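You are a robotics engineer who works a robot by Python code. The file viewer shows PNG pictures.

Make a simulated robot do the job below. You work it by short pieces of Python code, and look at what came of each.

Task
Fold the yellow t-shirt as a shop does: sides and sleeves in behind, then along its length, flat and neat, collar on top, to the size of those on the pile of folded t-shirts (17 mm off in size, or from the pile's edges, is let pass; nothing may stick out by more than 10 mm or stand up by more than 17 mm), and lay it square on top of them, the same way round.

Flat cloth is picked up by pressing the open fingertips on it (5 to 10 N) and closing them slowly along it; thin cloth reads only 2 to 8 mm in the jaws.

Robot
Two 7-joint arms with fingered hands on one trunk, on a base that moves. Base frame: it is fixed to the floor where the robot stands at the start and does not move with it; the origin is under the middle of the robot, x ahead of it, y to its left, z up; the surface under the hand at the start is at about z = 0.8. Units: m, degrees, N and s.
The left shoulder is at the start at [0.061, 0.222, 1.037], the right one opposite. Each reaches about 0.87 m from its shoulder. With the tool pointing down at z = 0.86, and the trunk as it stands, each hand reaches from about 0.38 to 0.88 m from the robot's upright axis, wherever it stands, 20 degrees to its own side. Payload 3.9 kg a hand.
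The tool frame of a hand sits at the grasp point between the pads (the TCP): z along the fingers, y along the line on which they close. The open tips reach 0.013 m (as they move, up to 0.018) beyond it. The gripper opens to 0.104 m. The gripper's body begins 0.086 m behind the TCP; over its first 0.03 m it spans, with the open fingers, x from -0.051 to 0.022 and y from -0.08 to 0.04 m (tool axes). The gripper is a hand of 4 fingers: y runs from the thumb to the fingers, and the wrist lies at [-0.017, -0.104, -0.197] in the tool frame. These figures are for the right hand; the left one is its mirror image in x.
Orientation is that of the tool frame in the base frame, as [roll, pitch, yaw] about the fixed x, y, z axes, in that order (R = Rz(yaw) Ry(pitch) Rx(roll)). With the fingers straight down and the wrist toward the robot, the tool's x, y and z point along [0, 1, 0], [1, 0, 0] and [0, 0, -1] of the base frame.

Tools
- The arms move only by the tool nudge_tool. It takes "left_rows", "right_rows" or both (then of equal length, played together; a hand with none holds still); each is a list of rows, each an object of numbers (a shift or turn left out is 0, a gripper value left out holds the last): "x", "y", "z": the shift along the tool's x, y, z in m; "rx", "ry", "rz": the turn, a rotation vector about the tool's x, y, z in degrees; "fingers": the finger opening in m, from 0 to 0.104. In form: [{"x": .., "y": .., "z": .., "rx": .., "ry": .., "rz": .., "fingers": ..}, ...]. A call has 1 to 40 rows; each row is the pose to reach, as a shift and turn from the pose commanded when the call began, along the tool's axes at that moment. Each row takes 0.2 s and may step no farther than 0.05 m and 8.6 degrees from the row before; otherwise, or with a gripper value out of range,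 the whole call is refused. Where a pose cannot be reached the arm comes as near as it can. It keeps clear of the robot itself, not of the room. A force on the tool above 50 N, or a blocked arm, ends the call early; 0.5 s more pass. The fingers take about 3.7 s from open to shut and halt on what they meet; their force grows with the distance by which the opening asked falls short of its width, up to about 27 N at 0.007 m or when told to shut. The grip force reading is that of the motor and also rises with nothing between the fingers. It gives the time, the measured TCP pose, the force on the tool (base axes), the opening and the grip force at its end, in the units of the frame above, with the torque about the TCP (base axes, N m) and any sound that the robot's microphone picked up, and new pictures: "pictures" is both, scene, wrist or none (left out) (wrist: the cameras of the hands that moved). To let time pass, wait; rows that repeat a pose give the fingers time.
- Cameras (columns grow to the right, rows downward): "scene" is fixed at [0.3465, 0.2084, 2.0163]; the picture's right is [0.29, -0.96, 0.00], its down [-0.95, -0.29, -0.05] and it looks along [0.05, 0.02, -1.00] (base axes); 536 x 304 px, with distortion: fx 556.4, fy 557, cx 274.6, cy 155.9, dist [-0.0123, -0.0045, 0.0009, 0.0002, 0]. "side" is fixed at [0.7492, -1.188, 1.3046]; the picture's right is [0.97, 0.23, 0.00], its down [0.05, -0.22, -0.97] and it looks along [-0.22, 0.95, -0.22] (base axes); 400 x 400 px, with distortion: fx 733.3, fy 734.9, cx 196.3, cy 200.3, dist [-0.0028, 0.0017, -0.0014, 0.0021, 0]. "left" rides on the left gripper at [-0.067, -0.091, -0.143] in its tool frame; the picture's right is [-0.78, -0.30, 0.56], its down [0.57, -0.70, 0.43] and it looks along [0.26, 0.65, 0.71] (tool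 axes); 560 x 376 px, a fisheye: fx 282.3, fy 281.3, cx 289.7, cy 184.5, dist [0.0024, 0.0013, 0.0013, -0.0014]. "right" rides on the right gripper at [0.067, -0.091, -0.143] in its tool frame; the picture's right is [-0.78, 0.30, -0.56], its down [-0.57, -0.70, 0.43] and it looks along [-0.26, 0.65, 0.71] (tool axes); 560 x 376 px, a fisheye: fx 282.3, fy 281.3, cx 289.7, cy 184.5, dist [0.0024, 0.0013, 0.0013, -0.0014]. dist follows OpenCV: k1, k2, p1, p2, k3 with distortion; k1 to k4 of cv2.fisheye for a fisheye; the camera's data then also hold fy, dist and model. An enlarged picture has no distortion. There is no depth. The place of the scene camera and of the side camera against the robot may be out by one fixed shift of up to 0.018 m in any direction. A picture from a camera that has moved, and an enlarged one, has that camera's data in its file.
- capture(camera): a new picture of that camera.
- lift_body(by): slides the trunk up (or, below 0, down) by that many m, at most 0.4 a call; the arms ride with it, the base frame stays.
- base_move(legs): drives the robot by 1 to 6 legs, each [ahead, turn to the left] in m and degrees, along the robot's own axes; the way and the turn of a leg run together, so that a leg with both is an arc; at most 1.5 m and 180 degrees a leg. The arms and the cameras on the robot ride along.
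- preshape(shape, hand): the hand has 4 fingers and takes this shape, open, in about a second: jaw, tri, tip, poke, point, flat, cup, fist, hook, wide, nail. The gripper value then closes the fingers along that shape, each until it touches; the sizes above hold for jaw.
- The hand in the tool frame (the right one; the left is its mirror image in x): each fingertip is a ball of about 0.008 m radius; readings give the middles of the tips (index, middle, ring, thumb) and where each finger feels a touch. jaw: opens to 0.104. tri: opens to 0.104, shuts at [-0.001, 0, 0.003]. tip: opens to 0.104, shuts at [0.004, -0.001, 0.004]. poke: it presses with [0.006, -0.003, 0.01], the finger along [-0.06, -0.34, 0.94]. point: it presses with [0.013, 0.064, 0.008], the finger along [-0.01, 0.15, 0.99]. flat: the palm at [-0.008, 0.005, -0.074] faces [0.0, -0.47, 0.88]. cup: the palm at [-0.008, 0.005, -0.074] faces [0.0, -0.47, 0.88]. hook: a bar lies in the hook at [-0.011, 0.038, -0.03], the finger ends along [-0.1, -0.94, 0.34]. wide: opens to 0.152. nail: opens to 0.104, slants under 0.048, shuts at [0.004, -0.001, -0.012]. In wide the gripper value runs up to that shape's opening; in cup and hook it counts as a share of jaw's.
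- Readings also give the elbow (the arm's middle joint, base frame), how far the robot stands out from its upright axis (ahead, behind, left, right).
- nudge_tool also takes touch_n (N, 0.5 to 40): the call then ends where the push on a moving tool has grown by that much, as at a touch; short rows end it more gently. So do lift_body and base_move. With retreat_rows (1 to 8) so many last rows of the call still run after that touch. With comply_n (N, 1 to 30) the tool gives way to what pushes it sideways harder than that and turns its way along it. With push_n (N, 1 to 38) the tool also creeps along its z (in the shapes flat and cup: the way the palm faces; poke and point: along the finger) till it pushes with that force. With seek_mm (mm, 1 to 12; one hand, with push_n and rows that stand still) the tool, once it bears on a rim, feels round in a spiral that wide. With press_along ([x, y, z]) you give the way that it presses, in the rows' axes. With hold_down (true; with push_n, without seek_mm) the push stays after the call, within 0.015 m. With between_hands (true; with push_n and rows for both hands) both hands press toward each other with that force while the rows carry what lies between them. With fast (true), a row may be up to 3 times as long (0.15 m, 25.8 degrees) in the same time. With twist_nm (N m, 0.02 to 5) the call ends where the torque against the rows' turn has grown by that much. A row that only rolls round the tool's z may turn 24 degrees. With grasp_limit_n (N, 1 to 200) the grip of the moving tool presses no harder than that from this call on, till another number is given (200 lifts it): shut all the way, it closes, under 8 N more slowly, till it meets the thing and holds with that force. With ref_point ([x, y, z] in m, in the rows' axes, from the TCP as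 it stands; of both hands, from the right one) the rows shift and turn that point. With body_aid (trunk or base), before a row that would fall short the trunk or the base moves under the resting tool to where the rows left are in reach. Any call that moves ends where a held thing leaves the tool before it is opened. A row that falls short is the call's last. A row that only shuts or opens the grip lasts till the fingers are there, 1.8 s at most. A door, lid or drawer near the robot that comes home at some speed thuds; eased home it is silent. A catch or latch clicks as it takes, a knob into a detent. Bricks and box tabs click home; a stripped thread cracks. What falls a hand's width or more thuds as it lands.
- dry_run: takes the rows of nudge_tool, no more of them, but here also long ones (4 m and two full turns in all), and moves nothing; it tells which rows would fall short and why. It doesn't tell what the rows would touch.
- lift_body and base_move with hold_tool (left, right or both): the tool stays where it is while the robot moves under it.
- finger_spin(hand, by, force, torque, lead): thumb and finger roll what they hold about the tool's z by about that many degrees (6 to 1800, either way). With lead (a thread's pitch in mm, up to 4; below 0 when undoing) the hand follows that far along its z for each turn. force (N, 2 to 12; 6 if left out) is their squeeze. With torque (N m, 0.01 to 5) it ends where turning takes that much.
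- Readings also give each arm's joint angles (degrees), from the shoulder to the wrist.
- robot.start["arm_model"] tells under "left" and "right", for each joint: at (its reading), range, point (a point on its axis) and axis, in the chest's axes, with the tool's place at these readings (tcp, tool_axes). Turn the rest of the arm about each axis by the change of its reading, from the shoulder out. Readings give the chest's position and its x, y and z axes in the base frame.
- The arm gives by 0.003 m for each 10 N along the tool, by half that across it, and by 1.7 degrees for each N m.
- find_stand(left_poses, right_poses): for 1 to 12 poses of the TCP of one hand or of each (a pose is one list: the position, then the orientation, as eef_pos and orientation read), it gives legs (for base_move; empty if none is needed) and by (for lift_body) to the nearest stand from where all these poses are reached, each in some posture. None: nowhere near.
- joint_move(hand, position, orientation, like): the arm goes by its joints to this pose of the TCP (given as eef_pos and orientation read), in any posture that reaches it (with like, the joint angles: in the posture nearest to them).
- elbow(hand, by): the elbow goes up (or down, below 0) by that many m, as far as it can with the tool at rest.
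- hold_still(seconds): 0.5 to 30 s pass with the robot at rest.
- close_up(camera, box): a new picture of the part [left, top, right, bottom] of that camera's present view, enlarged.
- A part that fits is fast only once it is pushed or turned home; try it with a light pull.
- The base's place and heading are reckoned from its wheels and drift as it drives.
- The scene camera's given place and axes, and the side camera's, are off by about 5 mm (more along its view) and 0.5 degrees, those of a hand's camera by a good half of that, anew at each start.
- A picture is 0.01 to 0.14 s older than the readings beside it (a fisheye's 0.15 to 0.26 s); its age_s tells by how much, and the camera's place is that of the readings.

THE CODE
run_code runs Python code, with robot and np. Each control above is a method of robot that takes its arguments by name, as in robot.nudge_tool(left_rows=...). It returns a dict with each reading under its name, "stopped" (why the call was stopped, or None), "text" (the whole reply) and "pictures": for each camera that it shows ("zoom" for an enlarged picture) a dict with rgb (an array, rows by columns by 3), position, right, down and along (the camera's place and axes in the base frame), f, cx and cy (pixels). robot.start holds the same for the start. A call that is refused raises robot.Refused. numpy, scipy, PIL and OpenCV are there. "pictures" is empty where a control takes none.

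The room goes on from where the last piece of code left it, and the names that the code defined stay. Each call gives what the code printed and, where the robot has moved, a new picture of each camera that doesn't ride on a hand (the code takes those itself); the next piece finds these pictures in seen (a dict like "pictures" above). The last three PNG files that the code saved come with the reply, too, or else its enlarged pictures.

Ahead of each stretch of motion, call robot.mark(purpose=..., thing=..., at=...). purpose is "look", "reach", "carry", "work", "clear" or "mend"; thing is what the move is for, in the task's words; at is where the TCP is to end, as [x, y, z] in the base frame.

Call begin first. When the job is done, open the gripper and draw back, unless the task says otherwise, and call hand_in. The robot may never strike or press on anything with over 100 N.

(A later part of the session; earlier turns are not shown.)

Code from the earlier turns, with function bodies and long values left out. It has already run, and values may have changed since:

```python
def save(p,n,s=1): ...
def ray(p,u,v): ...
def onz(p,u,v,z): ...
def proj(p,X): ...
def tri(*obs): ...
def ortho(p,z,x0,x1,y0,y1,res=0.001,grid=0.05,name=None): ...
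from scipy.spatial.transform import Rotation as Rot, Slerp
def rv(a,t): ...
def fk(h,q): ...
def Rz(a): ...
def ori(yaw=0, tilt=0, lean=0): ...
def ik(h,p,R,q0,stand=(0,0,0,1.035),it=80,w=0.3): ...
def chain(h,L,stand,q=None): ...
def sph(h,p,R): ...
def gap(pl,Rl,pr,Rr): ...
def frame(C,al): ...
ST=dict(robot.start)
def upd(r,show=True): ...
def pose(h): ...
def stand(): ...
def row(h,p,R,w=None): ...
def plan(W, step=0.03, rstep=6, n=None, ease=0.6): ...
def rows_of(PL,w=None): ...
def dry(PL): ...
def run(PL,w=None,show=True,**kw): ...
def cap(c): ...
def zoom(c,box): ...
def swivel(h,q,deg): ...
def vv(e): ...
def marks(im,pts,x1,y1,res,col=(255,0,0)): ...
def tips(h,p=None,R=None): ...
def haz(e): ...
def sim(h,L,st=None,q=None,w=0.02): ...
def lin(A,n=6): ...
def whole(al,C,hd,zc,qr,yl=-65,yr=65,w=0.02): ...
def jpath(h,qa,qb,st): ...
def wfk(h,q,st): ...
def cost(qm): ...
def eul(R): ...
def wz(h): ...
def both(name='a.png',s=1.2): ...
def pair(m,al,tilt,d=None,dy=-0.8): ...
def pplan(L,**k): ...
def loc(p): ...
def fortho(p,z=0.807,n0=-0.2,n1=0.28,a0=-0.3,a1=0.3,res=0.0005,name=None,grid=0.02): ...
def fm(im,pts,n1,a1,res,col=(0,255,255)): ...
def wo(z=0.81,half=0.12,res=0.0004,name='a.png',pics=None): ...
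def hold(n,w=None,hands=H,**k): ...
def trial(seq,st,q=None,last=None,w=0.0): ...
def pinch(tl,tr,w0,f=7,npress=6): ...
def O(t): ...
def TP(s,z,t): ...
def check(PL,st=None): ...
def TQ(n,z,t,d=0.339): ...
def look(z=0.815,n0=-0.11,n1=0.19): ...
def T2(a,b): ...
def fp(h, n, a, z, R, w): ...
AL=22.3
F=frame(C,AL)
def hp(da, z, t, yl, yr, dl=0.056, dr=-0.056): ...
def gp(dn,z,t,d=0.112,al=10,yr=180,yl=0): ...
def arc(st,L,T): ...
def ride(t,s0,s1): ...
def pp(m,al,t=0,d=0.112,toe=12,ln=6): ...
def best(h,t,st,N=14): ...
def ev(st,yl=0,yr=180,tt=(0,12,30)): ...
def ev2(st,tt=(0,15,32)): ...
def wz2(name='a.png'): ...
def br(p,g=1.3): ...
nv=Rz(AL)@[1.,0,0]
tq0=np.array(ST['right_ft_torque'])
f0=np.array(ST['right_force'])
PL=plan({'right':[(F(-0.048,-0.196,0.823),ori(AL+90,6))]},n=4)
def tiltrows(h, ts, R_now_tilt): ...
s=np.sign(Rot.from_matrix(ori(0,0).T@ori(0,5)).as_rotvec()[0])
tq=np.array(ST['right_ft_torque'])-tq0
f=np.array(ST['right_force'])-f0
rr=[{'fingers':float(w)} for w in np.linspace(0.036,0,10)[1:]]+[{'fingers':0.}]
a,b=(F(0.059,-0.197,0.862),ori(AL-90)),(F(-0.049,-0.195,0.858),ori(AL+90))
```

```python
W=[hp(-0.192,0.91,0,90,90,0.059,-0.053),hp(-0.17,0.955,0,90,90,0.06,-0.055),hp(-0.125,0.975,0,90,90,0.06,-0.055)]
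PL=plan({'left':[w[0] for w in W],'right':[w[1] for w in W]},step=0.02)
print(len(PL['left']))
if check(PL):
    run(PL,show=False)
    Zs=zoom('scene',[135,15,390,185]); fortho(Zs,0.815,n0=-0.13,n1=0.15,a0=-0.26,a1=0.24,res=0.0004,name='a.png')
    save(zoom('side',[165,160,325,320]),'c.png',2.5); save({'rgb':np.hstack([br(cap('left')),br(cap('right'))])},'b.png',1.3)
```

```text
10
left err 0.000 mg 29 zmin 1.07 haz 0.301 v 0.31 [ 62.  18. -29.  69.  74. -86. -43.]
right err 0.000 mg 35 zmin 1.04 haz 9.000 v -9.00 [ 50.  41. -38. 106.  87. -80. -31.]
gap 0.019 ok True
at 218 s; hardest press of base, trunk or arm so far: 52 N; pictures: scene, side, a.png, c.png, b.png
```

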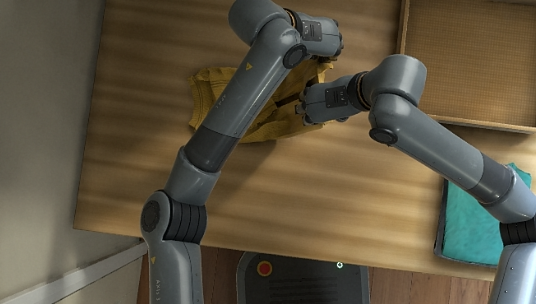

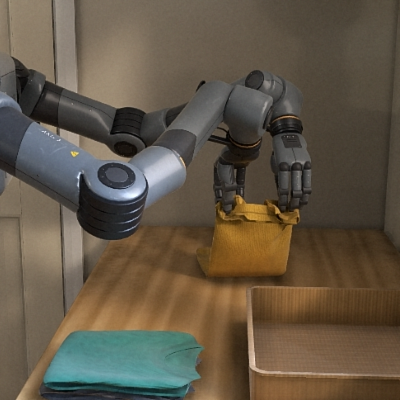

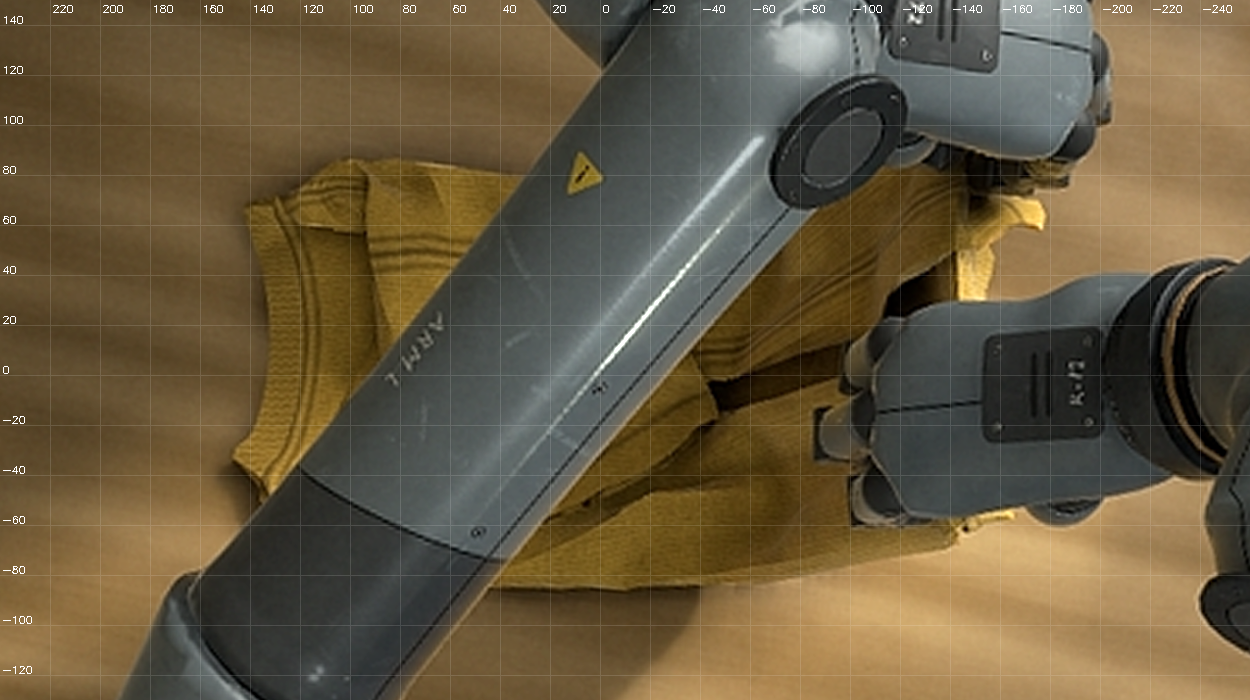

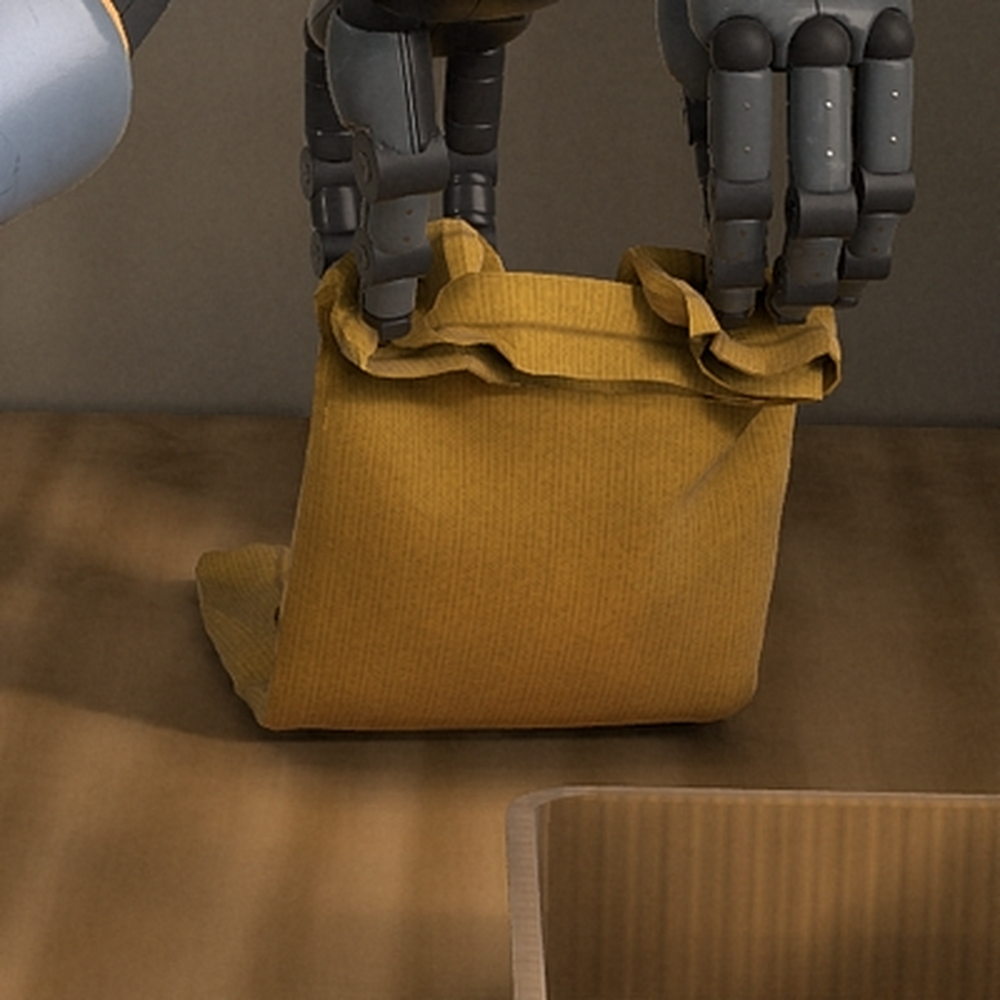

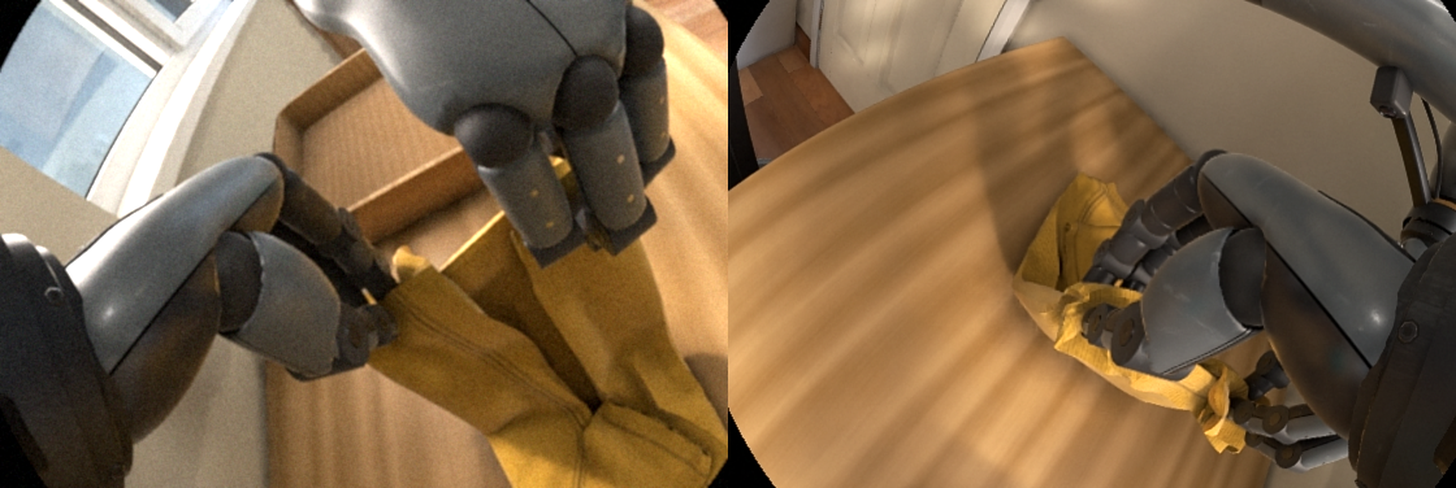

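```python
W=[hp(-0.10,0.971,3,90,90,0.058,-0.057),hp(-0.06,0.964,8,90,90,0.057,-0.058),hp(-0.035,0.958,12,90,90,0.056,-0.059)]
PL=plan({'left':[w[0] for w in W],'right':[w[1] for w in W]},step=0.018)
print(len(PL['left']))
if check(PL):
    run(PL,show=False)
    Zs=zoom('scene',[135,15,390,185]); fortho(Zs,0.815,n0=-0.13,n1=0.15,a0=-0.26,a1=0.24,res=0.0004,name='a.png')
    save(zoom('side',[165,160,325,320]),'c.png',2.5); save({'rgb':np.hstack([br(cap('left')),br(cap('right'))])},'b.png',1.3)
```

```text
7
left err 0.000 mg 28 zmin 1.05 haz 0.222 v 0.36 [ 49.  27. -19.  77.  84. -87. -53.]
right err 0.000 mg 32 zmin 1.07 haz 9.000 v -9.00 [ 63.  27. -51.  97.  77. -83. -20.]
gap 0.027 ok True
at 220 s; hardest press of base, trunk or arm so far: 52 N; pictures: scene, side, a.png, c.png, b.png
```

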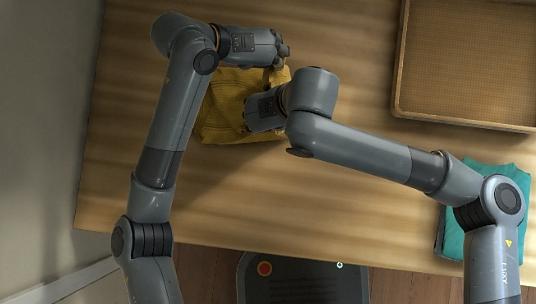

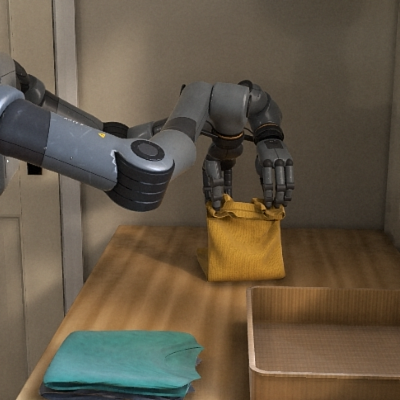

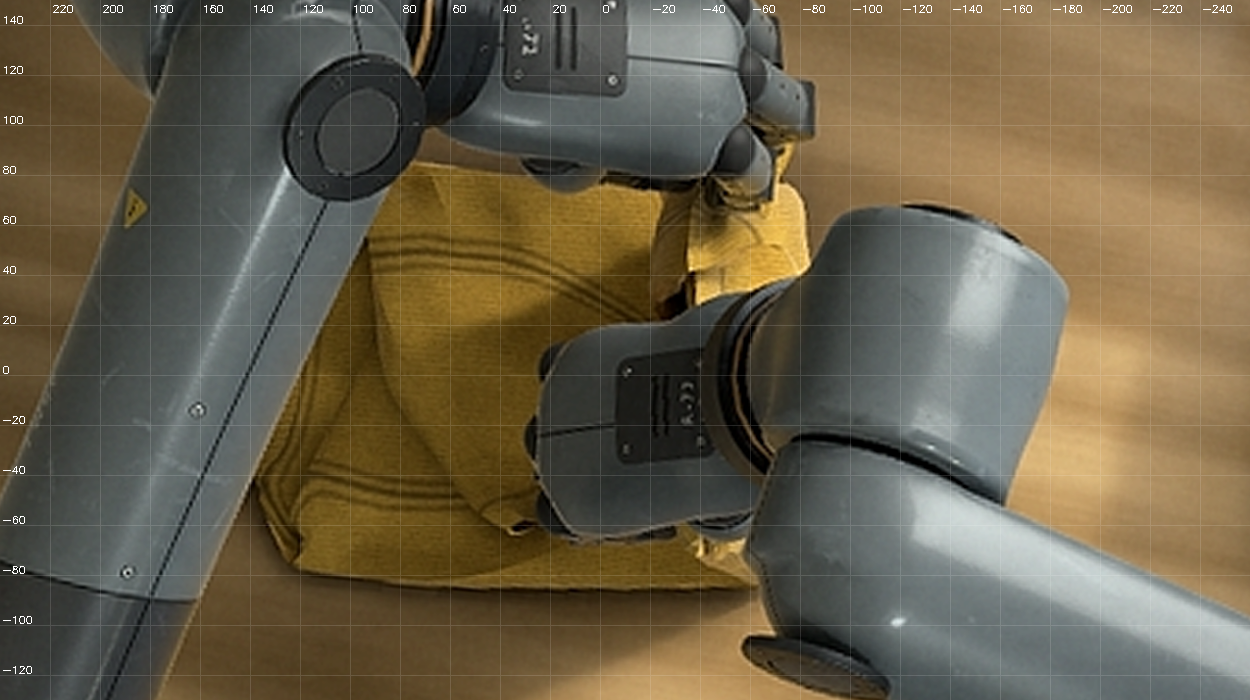

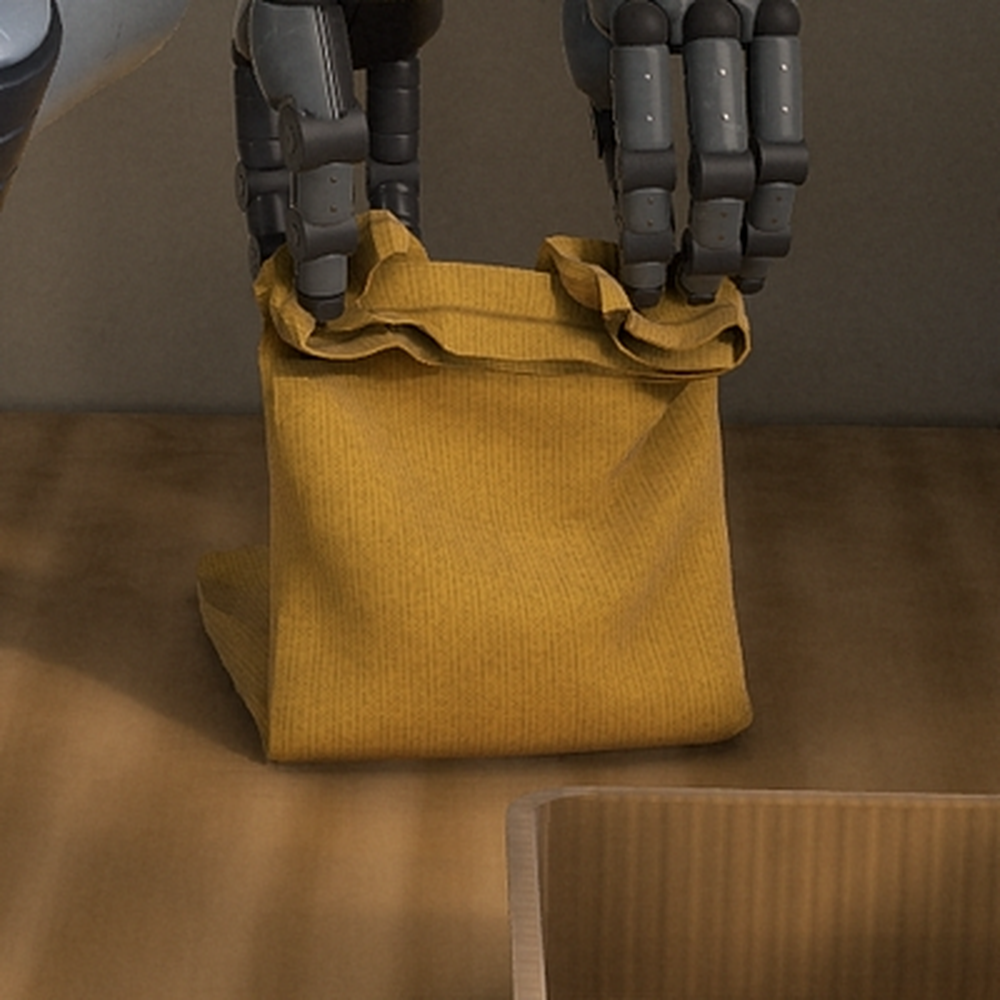

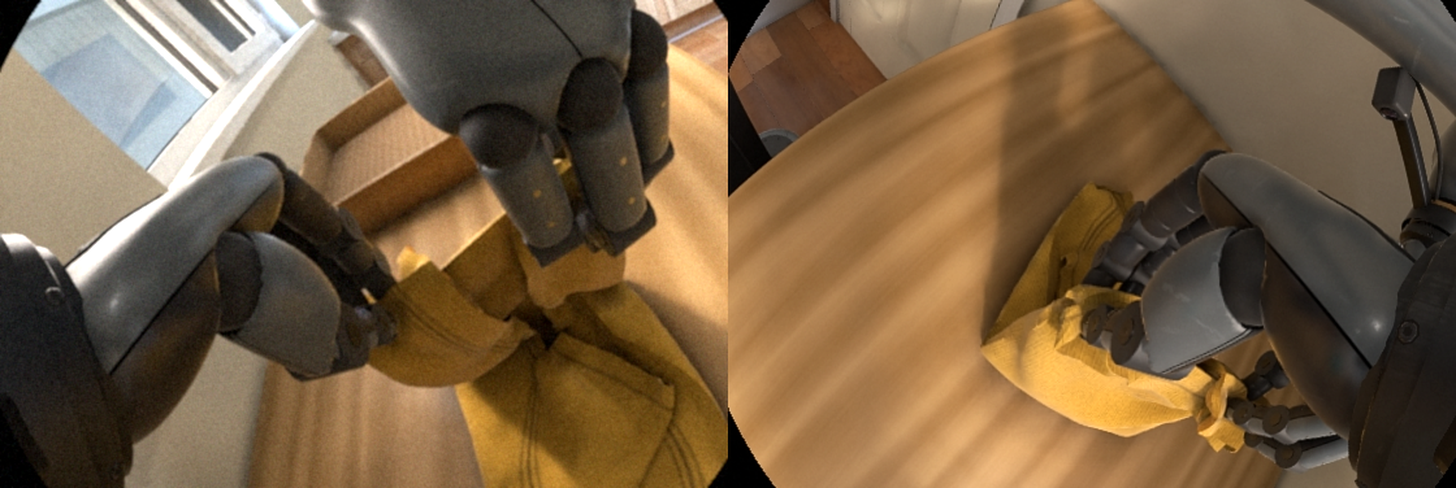

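```python
pr_=cap('right'); sd=zoom('side',[165,160,325,320])
k=sd['rgb'].shape[0]/1000
for nm,a,b in [('near',(270,757),(985,348)),('far',(750,722),(1130,434))]:
    X,e=tri((sd,a[0]*k,a[1]*k),(pr_,(b[0]/1.3-560),b[1]/1.3)); print(nm,np.round([*loc(X),X[2]],3),e)
fortho(pr_,0.812,n0=-0.13,n1=0.15,a0=-0.16,a1=0.2,res=0.0004,name='a.png');
```

```text
near [-0.082 -0.065  0.809] [0.0066, 0.0066]
far [ 0.075 -0.074  0.818] [0.0052, 0.0052]
at 220 s; hardest press of base, trunk or arm so far: 52 N; pictures: a.png
```

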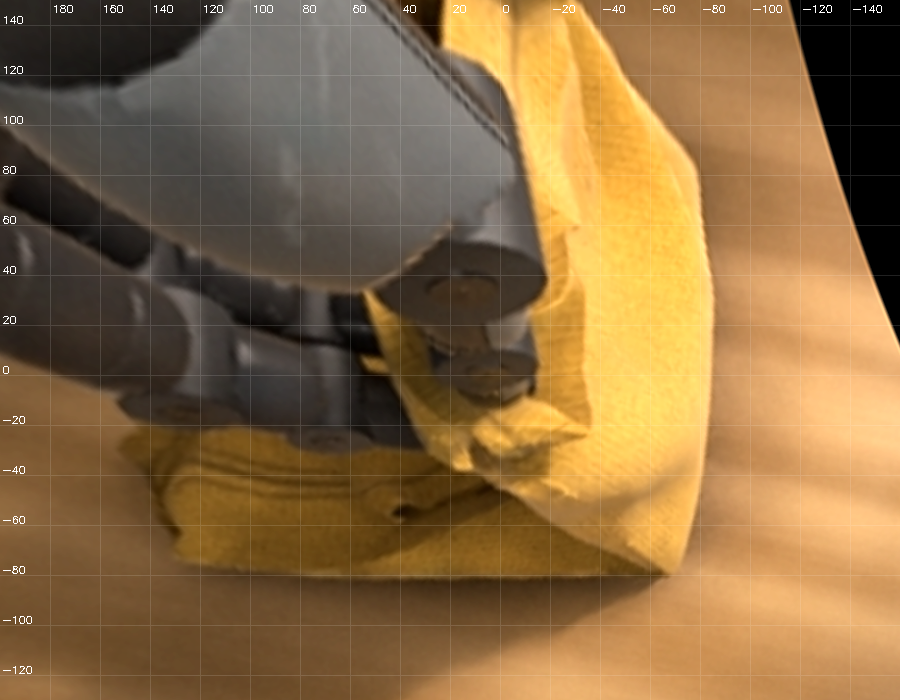

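```python
W=[hp(0.0,0.945,18,90,90,0.055,-0.06),hp(0.035,0.918,24,90,90,0.054,-0.061),hp(0.06,0.885,28,90,90,0.054,-0.061),hp(0.069,0.866,30,90,90,0.054,-0.061)]
PL=plan({'left':[w[0] for w in W],'right':[w[1] for w in W]},step=0.018)
print(len(PL['left']))
def look2(a0=-0.16,a1=0.22):
    Zs=zoom('scene',[150,25,360,165]); fortho(Zs,0.82,n0=-0.13,n1=0.15,a0=a0,a1=a1,res=0.0004,name='a.png')
    save(zoom('side',[175,190,305,300]),'c.png',2.5); save({'rgb':np.hstack([br(cap('left')),br(cap('right'))])},'b.png',1.3)
if check(PL):
    run(PL); look2()
```

```text
10
left err 0.000 mg 25 zmin 1.02 haz 0.181 v 0.50 [ 42.  29.  -6.  56.  97. -90. -82.]
right err 0.000 mg 20 zmin 1.09 haz 9.000 v -9.00 [ 75.  -3. -67.  58.  71. -82. -20.]
gap 0.027 ok True
t 222.4 stopped: None | base [-0.0, 0.0022, 20.3] chest z 1.1851 out [0.68, 0.24, 0.41, 0.3]
  l [0.5327, 0.3871, 0.8659] [150.1, -0.4, 22.2] F [-0.7, 1.2, -0.1] w 0.002 g 27.2 
     q [41.5, 28.7, -5.7, 56.1, 96.6, -90.6, -82.6] elb [0.1621, 0.4118, 1.0221]
  r [0.4252, 0.3439, 0.8658] [-149.7, 0.0, -157.8] F [1.0, 0.9, -0.8] w 0.0075 g 27.3 
     q [77.0, -2.8, -69.4, 57.5, 73.0, -80.9, -19.4] elb [0.366, 0.014, 1.117]
   left joints allow a turn about the tool's z of [20.0, -70.0]
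   right joints allow a turn about the tool's z of [90.0, -10.0]
   hardest press of base, trunk or arm so far 52 N
   stops so far 1
at 223 s; hardest press of base, trunk or arm so far: 52 N; pictures: scene, side, a.png, c.png, b.png
```

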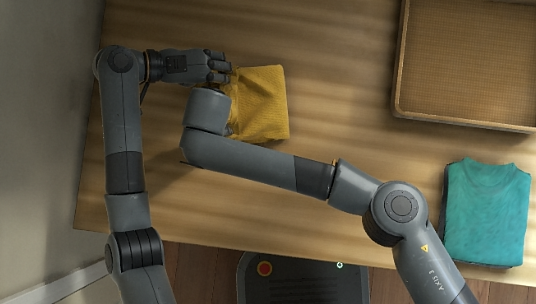

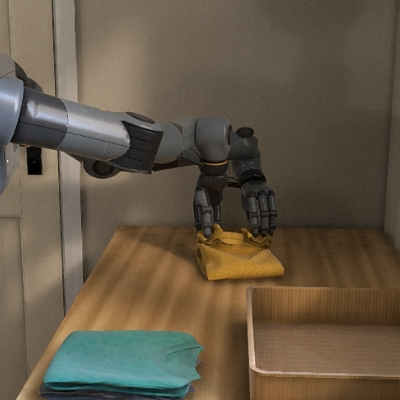

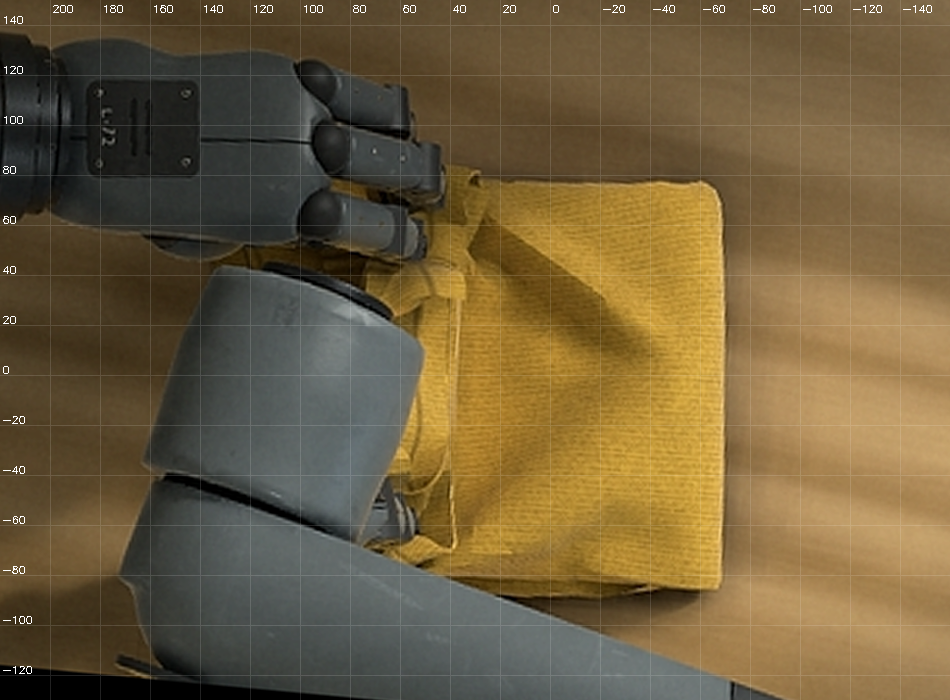

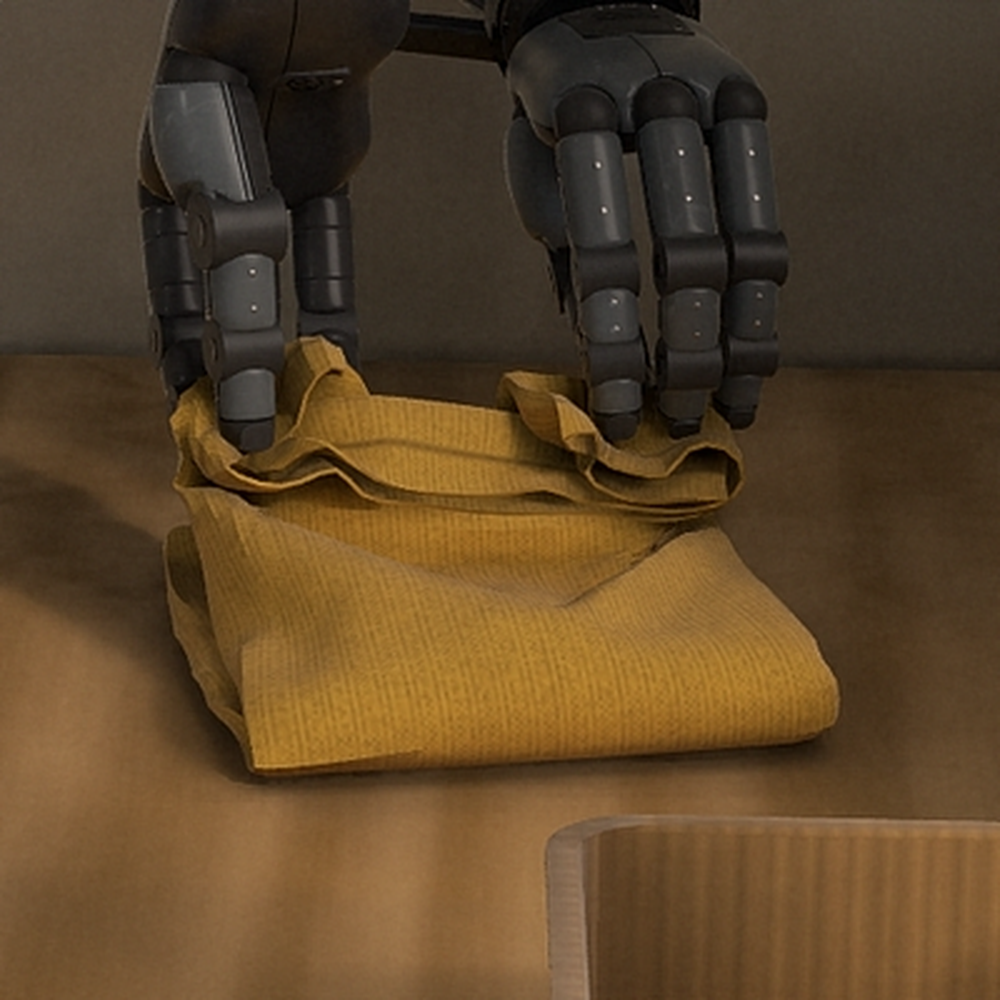

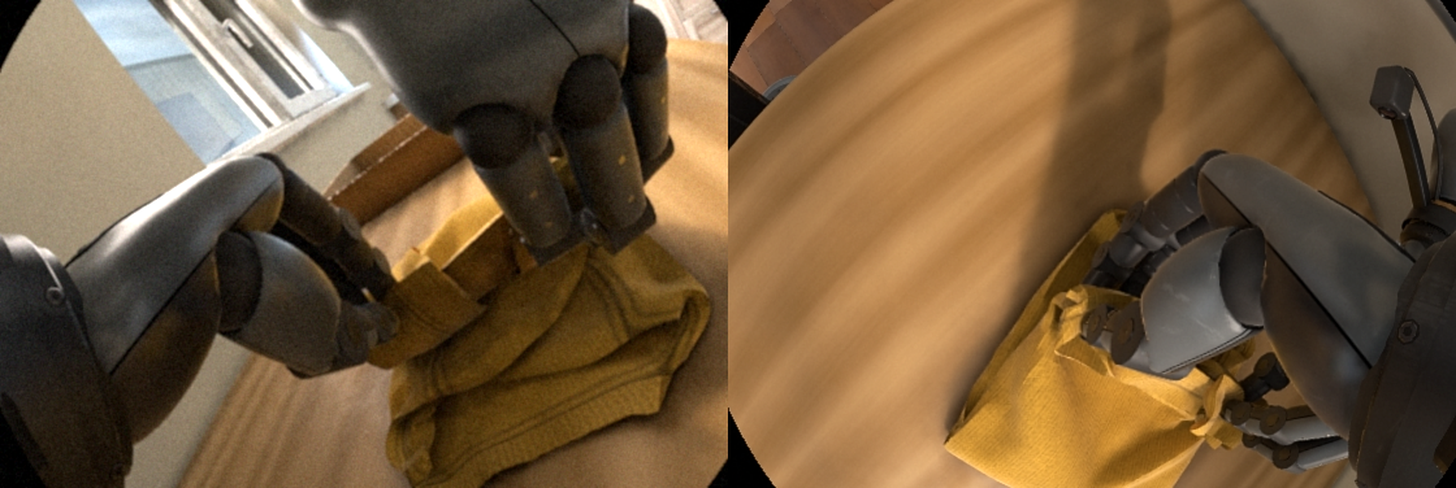

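```python
seq=[(0.071,0.862,32,0.0),(0.073,0.857,33,0.008),(0.074,0.857,33,0.014),(0.074,0.860,32,0.02),(0.073,0.865,29,0.026),(0.070,0.872,24,0.03),(0.064,0.882,17,0.03),(0.055,0.890,10,0.03),(0.046,0.894,4,0.03),(0.040,0.894,0,0.03)]
W=[hp(a,z,t,90,90,0.054,-0.061) for a,z,t,w in seq]
PL={'left':[w[0] for w in W],'right':[w[1] for w in W]}
if check(PL):
    robot.mark(purpose='work',thing='yellow t-shirt: lay the hem down and let go',at=list(W[-1][0][0]))
    run(PL,{'left':[s[3] for s in seq],'right':[0 if s[3]==0 else s[3]+0.004 for s in seq]},show=False); look2()
```

```text
left err 0.000 mg 23 zmin 1.02 haz 0.178 v 0.51 [ 46.  31. -22.  75.  78. -89. -58.]
right err 0.000 mg 16 zmin 1.06 haz 9.000 v -9.00 [ 59.  20. -57.  89.  75. -65. -23.]
gap 0.027 ok True
at 225 s; hardest press of base, trunk or arm so far: 52 N; pictures: scene, side, a.png, c.png, b.png
```

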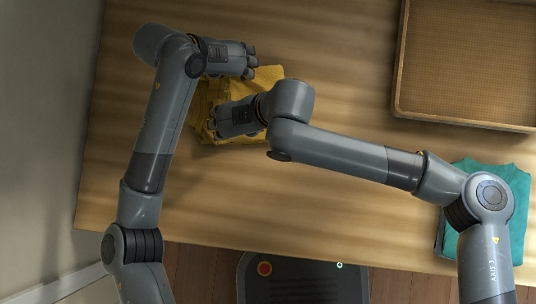

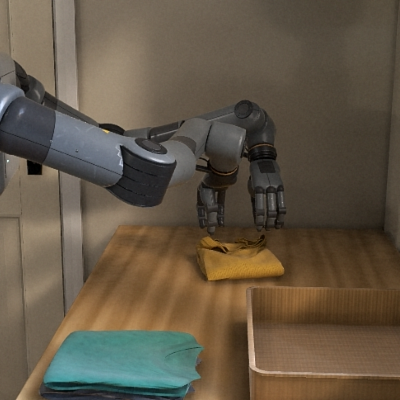

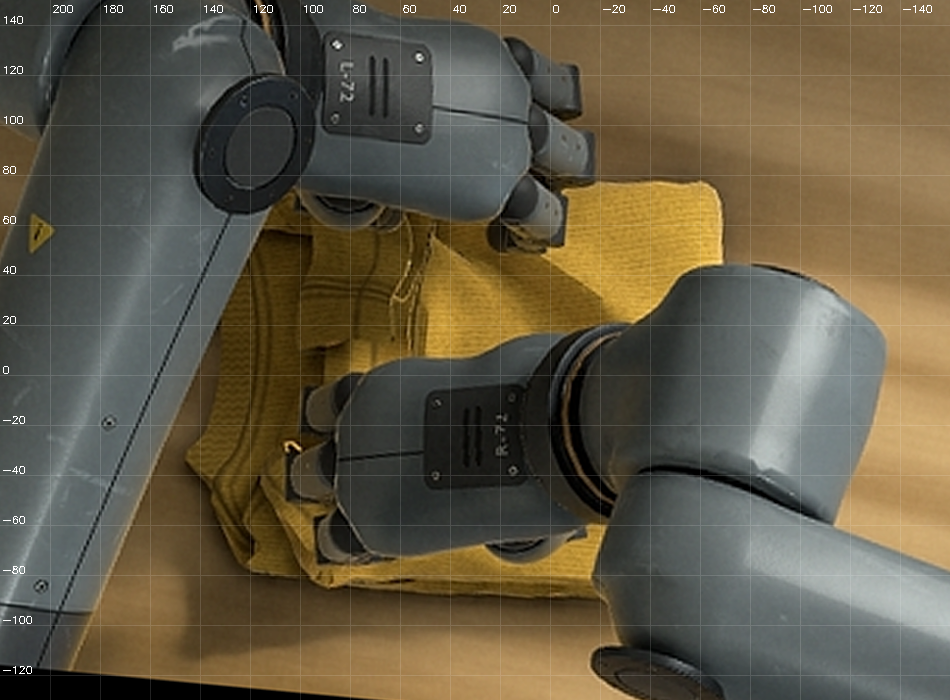

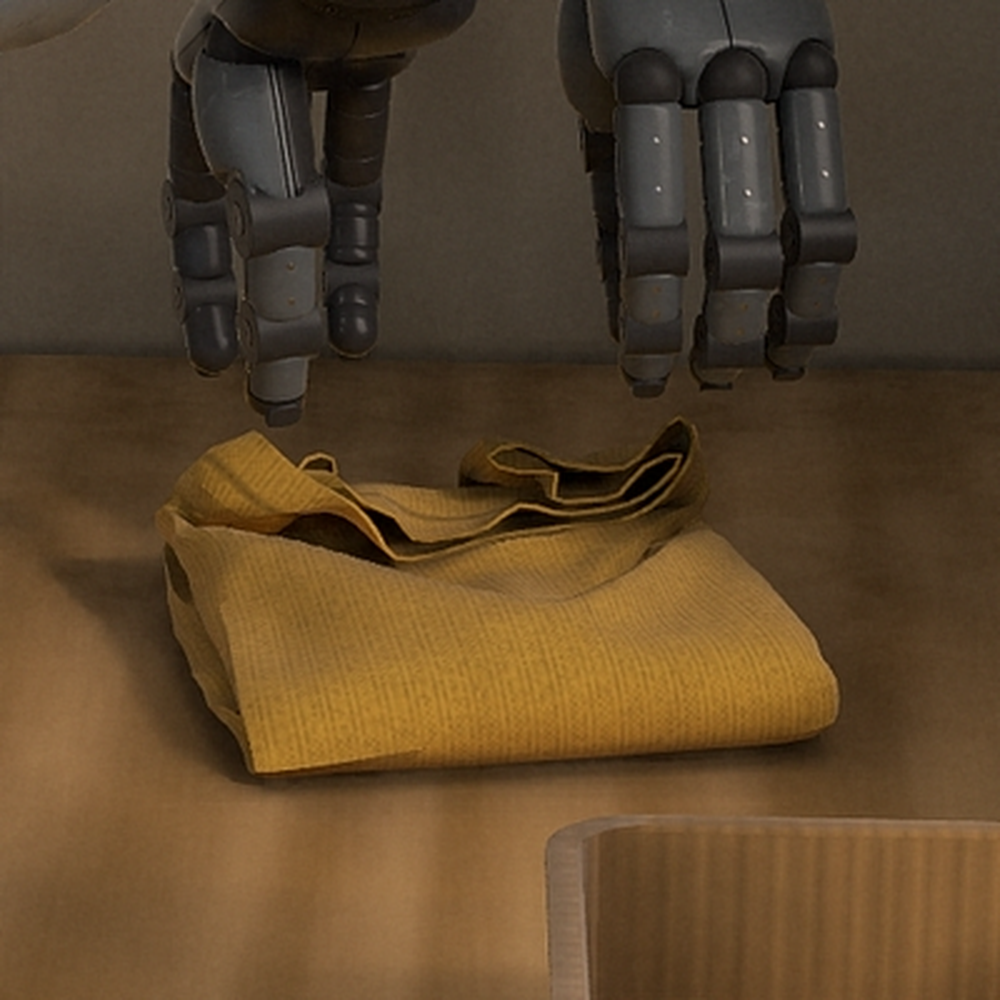

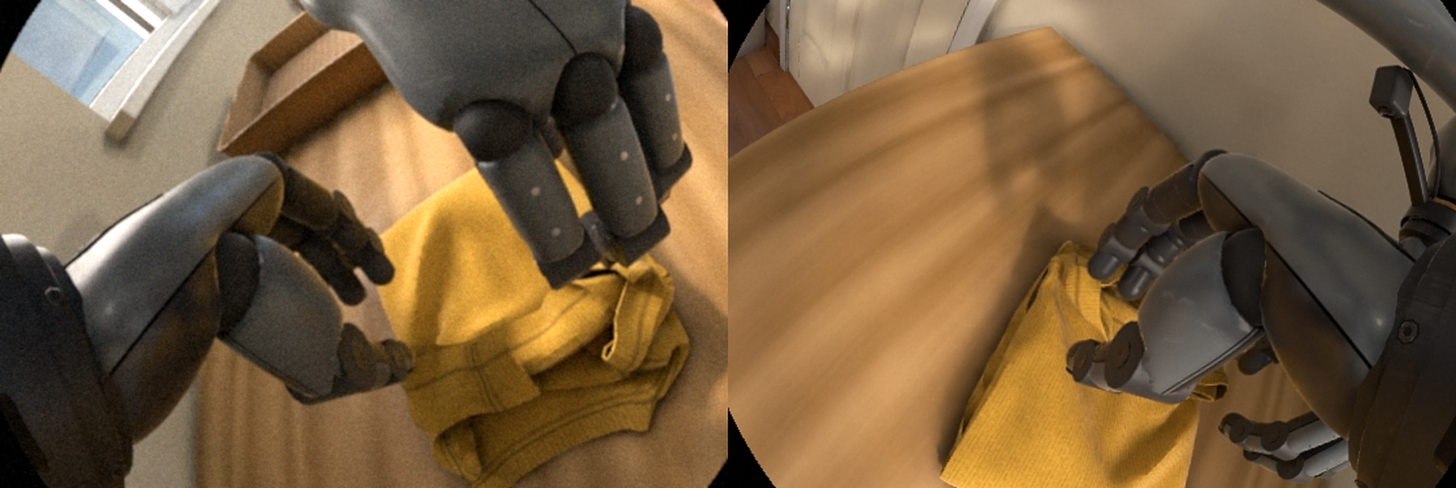

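```python
sd=zoom('side',[175,190,305,300]); k=sd['rgb'].shape[0]/1000; av=Rz(AL)@[0,1.,0]
def ona(p,u,v,da):
    o,d=ray(p,u,v); t=((F(0,da,0)-o)@av)/(d@av); X=o+t*d; return np.round([*loc(X),X[2]],3)
for nm,u,v,da in [('fold near bottom',255,772,-0.068),('fold far bottom',815,742,-0.066),('far tail top',680,418,0.058),('far ridge',712,530,0.028),('far low edge',640,517,0.05),('far low edge2',540,522,0.05),('mid edge',440,548,0.05),('near edge',360,520,0.055),('near edge2',310,505,0.06),('near top',255,432,0.07),('near ridge',215,530,0.04),('near surf',330,548,0.03),('valley',570,598,-0.01)]:
    print(nm,ona(sd,u*k,v*k,da))
print('left tips',[np.round([*loc(t),t[2]],3) for t in tips('left')]); print('seen',ona(sd,715*k,370*k,0.018),ona(sd,278*k,400*k,0.015)); print([np.round([*loc(t),t[2]],3) for t in tips('right')])
save({'rgb':br(zoom('left',[270,170,540,376]))},'a.png',1.8); save({'rgb':br(zoom('right',[200,170,420,376]))},'b.png',1.8)
```

```text
fold near bottom [-0.09  -0.068  0.812]
fold far bottom [ 0.065 -0.066  0.811]
far tail top [0.058 0.058 0.868]
far ridge [0.06  0.028 0.843]
far low edge [0.044 0.05  0.841]
far low edge2 [0.015 0.05  0.841]
mid edge [-0.015  0.05   0.835]
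near edge [-0.037  0.055  0.843]
near edge2 [-0.051  0.06   0.846]
near top [-0.065  0.07   0.866]
near ridge [-0.082  0.04   0.846]
near surf [-0.051  0.03   0.842]
valley [ 0.01  -0.01   0.837]
left tips [array([0.047, 0.017, 0.89 ]), array([0.067, 0.018, 0.89 ]), array([0.086, 0.018, 0.894]), array([0.055, 0.063, 0.891])]
seen [0.057 0.018 0.893] [-0.068  0.015  0.891]
[array([-0.069,  0.062,  0.89 ]), array([-0.05 ,  0.064,  0.89 ]), array([-0.028,  0.064,  0.893]), array([-0.061,  0.014,  0.891])]
at 225 s; hardest press of base, trunk or arm so far: 52 N; pictures: a.png, b.png
```

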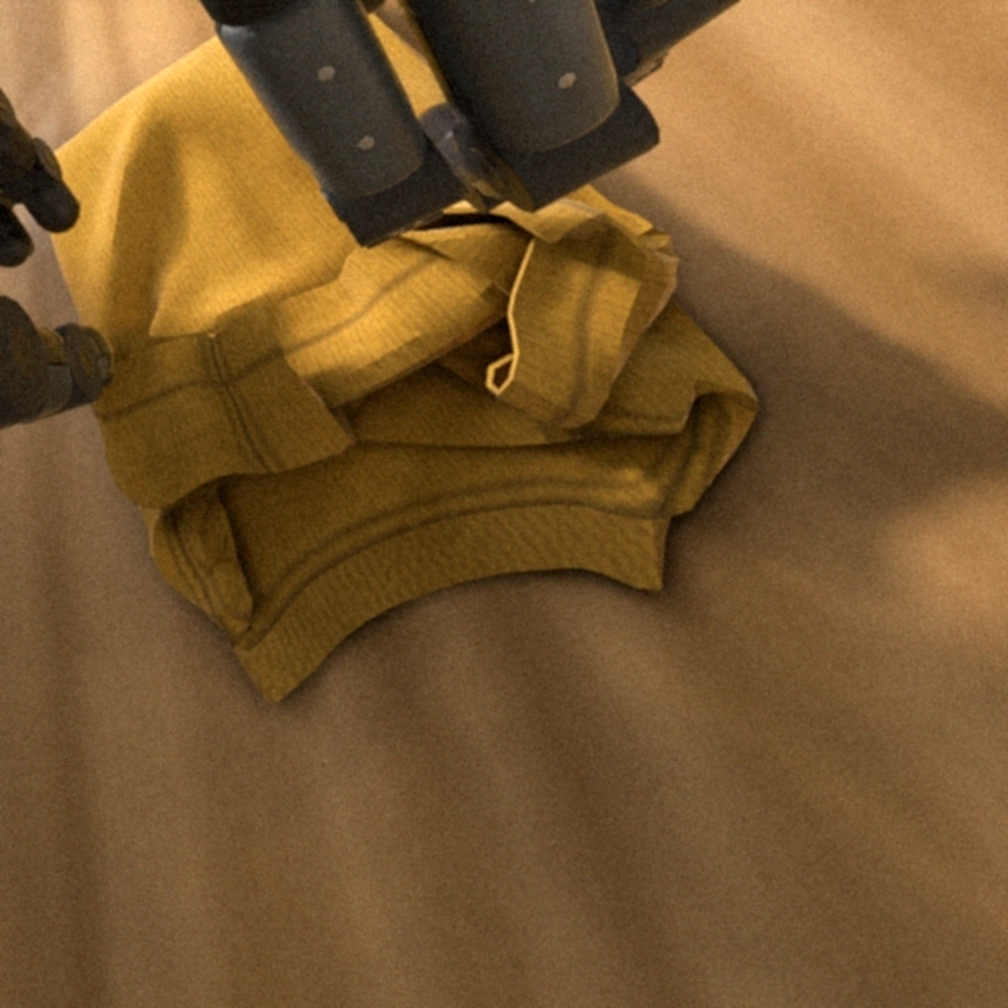

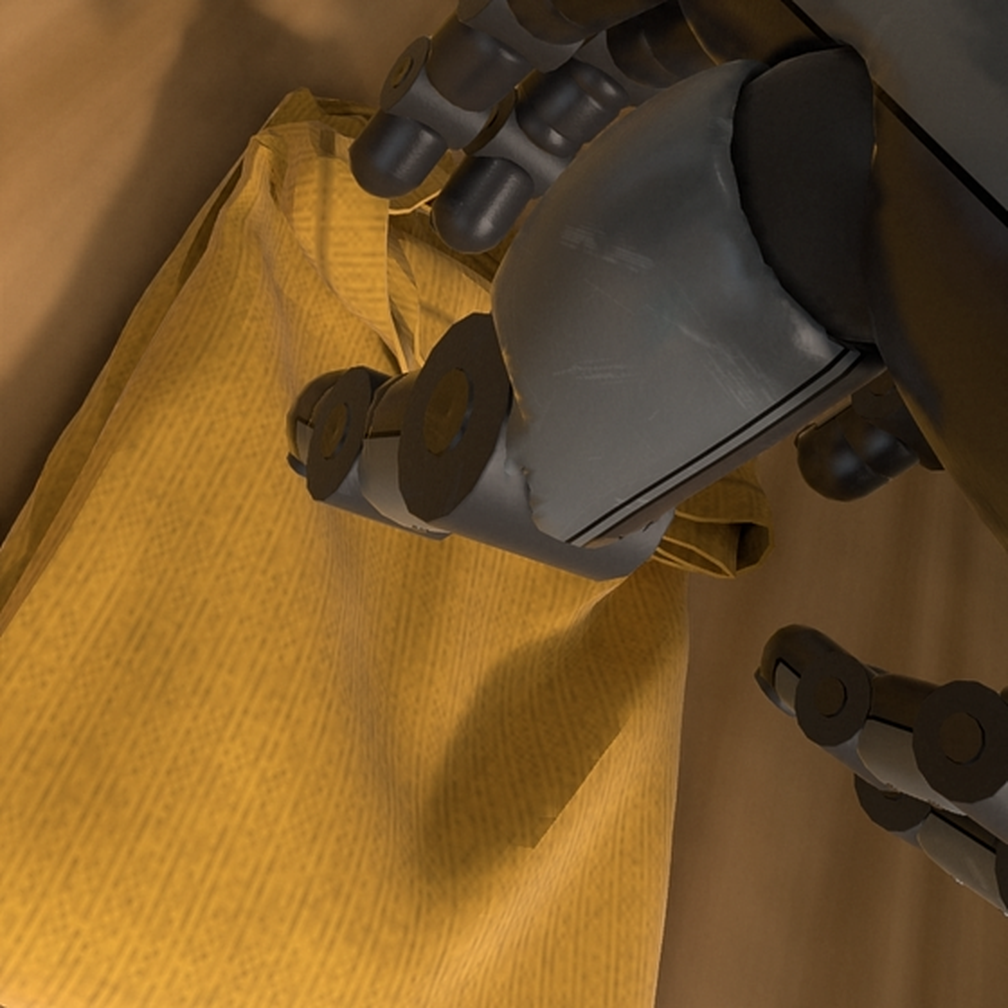

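```python
def sc(da,z,t,w,dl=0.052,dr=-0.056):
    (pl,Rl),(pr,Rr)=hp(0,0,t,90,90); y=0.008+w/2
    return (F(dl,da,z)-Rl@[0,y,0.004],Rl),(F(dr,da,z)-Rr@[0,-y,0.003],Rr)
S1=[(0.018,0.882,-10,0.045),(0.024,0.866,-20,0.058),(0.036,0.853,-25,0.06),(0.052,0.850,-25,0.06),(0.068,0.854,-25,0.06),(0.082,0.860,-25,0.06)]
W=[sc(*s) for s in S1]
PL=plan({'left':[w[0] for w in W],'right':[w[1] for w in W]},step=0.012,rstep=5)
print(len(PL['left']))
if check(PL):
    robot.mark(purpose='work',thing='yellow t-shirt: turn the hem edge over flat',at=list(sc(0.118,0.84,-25,0.06)[0][0]))
    run(PL,0.06,show=False); look2()
```

```text
12
left err 0.000 mg 20 zmin 1.04 haz 0.190 v 0.40 [ 49.  36. -33.  76.  65. -95. -54.]
right err 0.000 mg 39 zmin 1.03 haz 9.000 v -9.00 [ 54.  16. -57.  81.  91. -43. -43.]
gap 0.020 ok True
at 228 s; hardest press of base, trunk or arm so far: 52 N; pictures: scene, side, a.png, c.png, b.png
```

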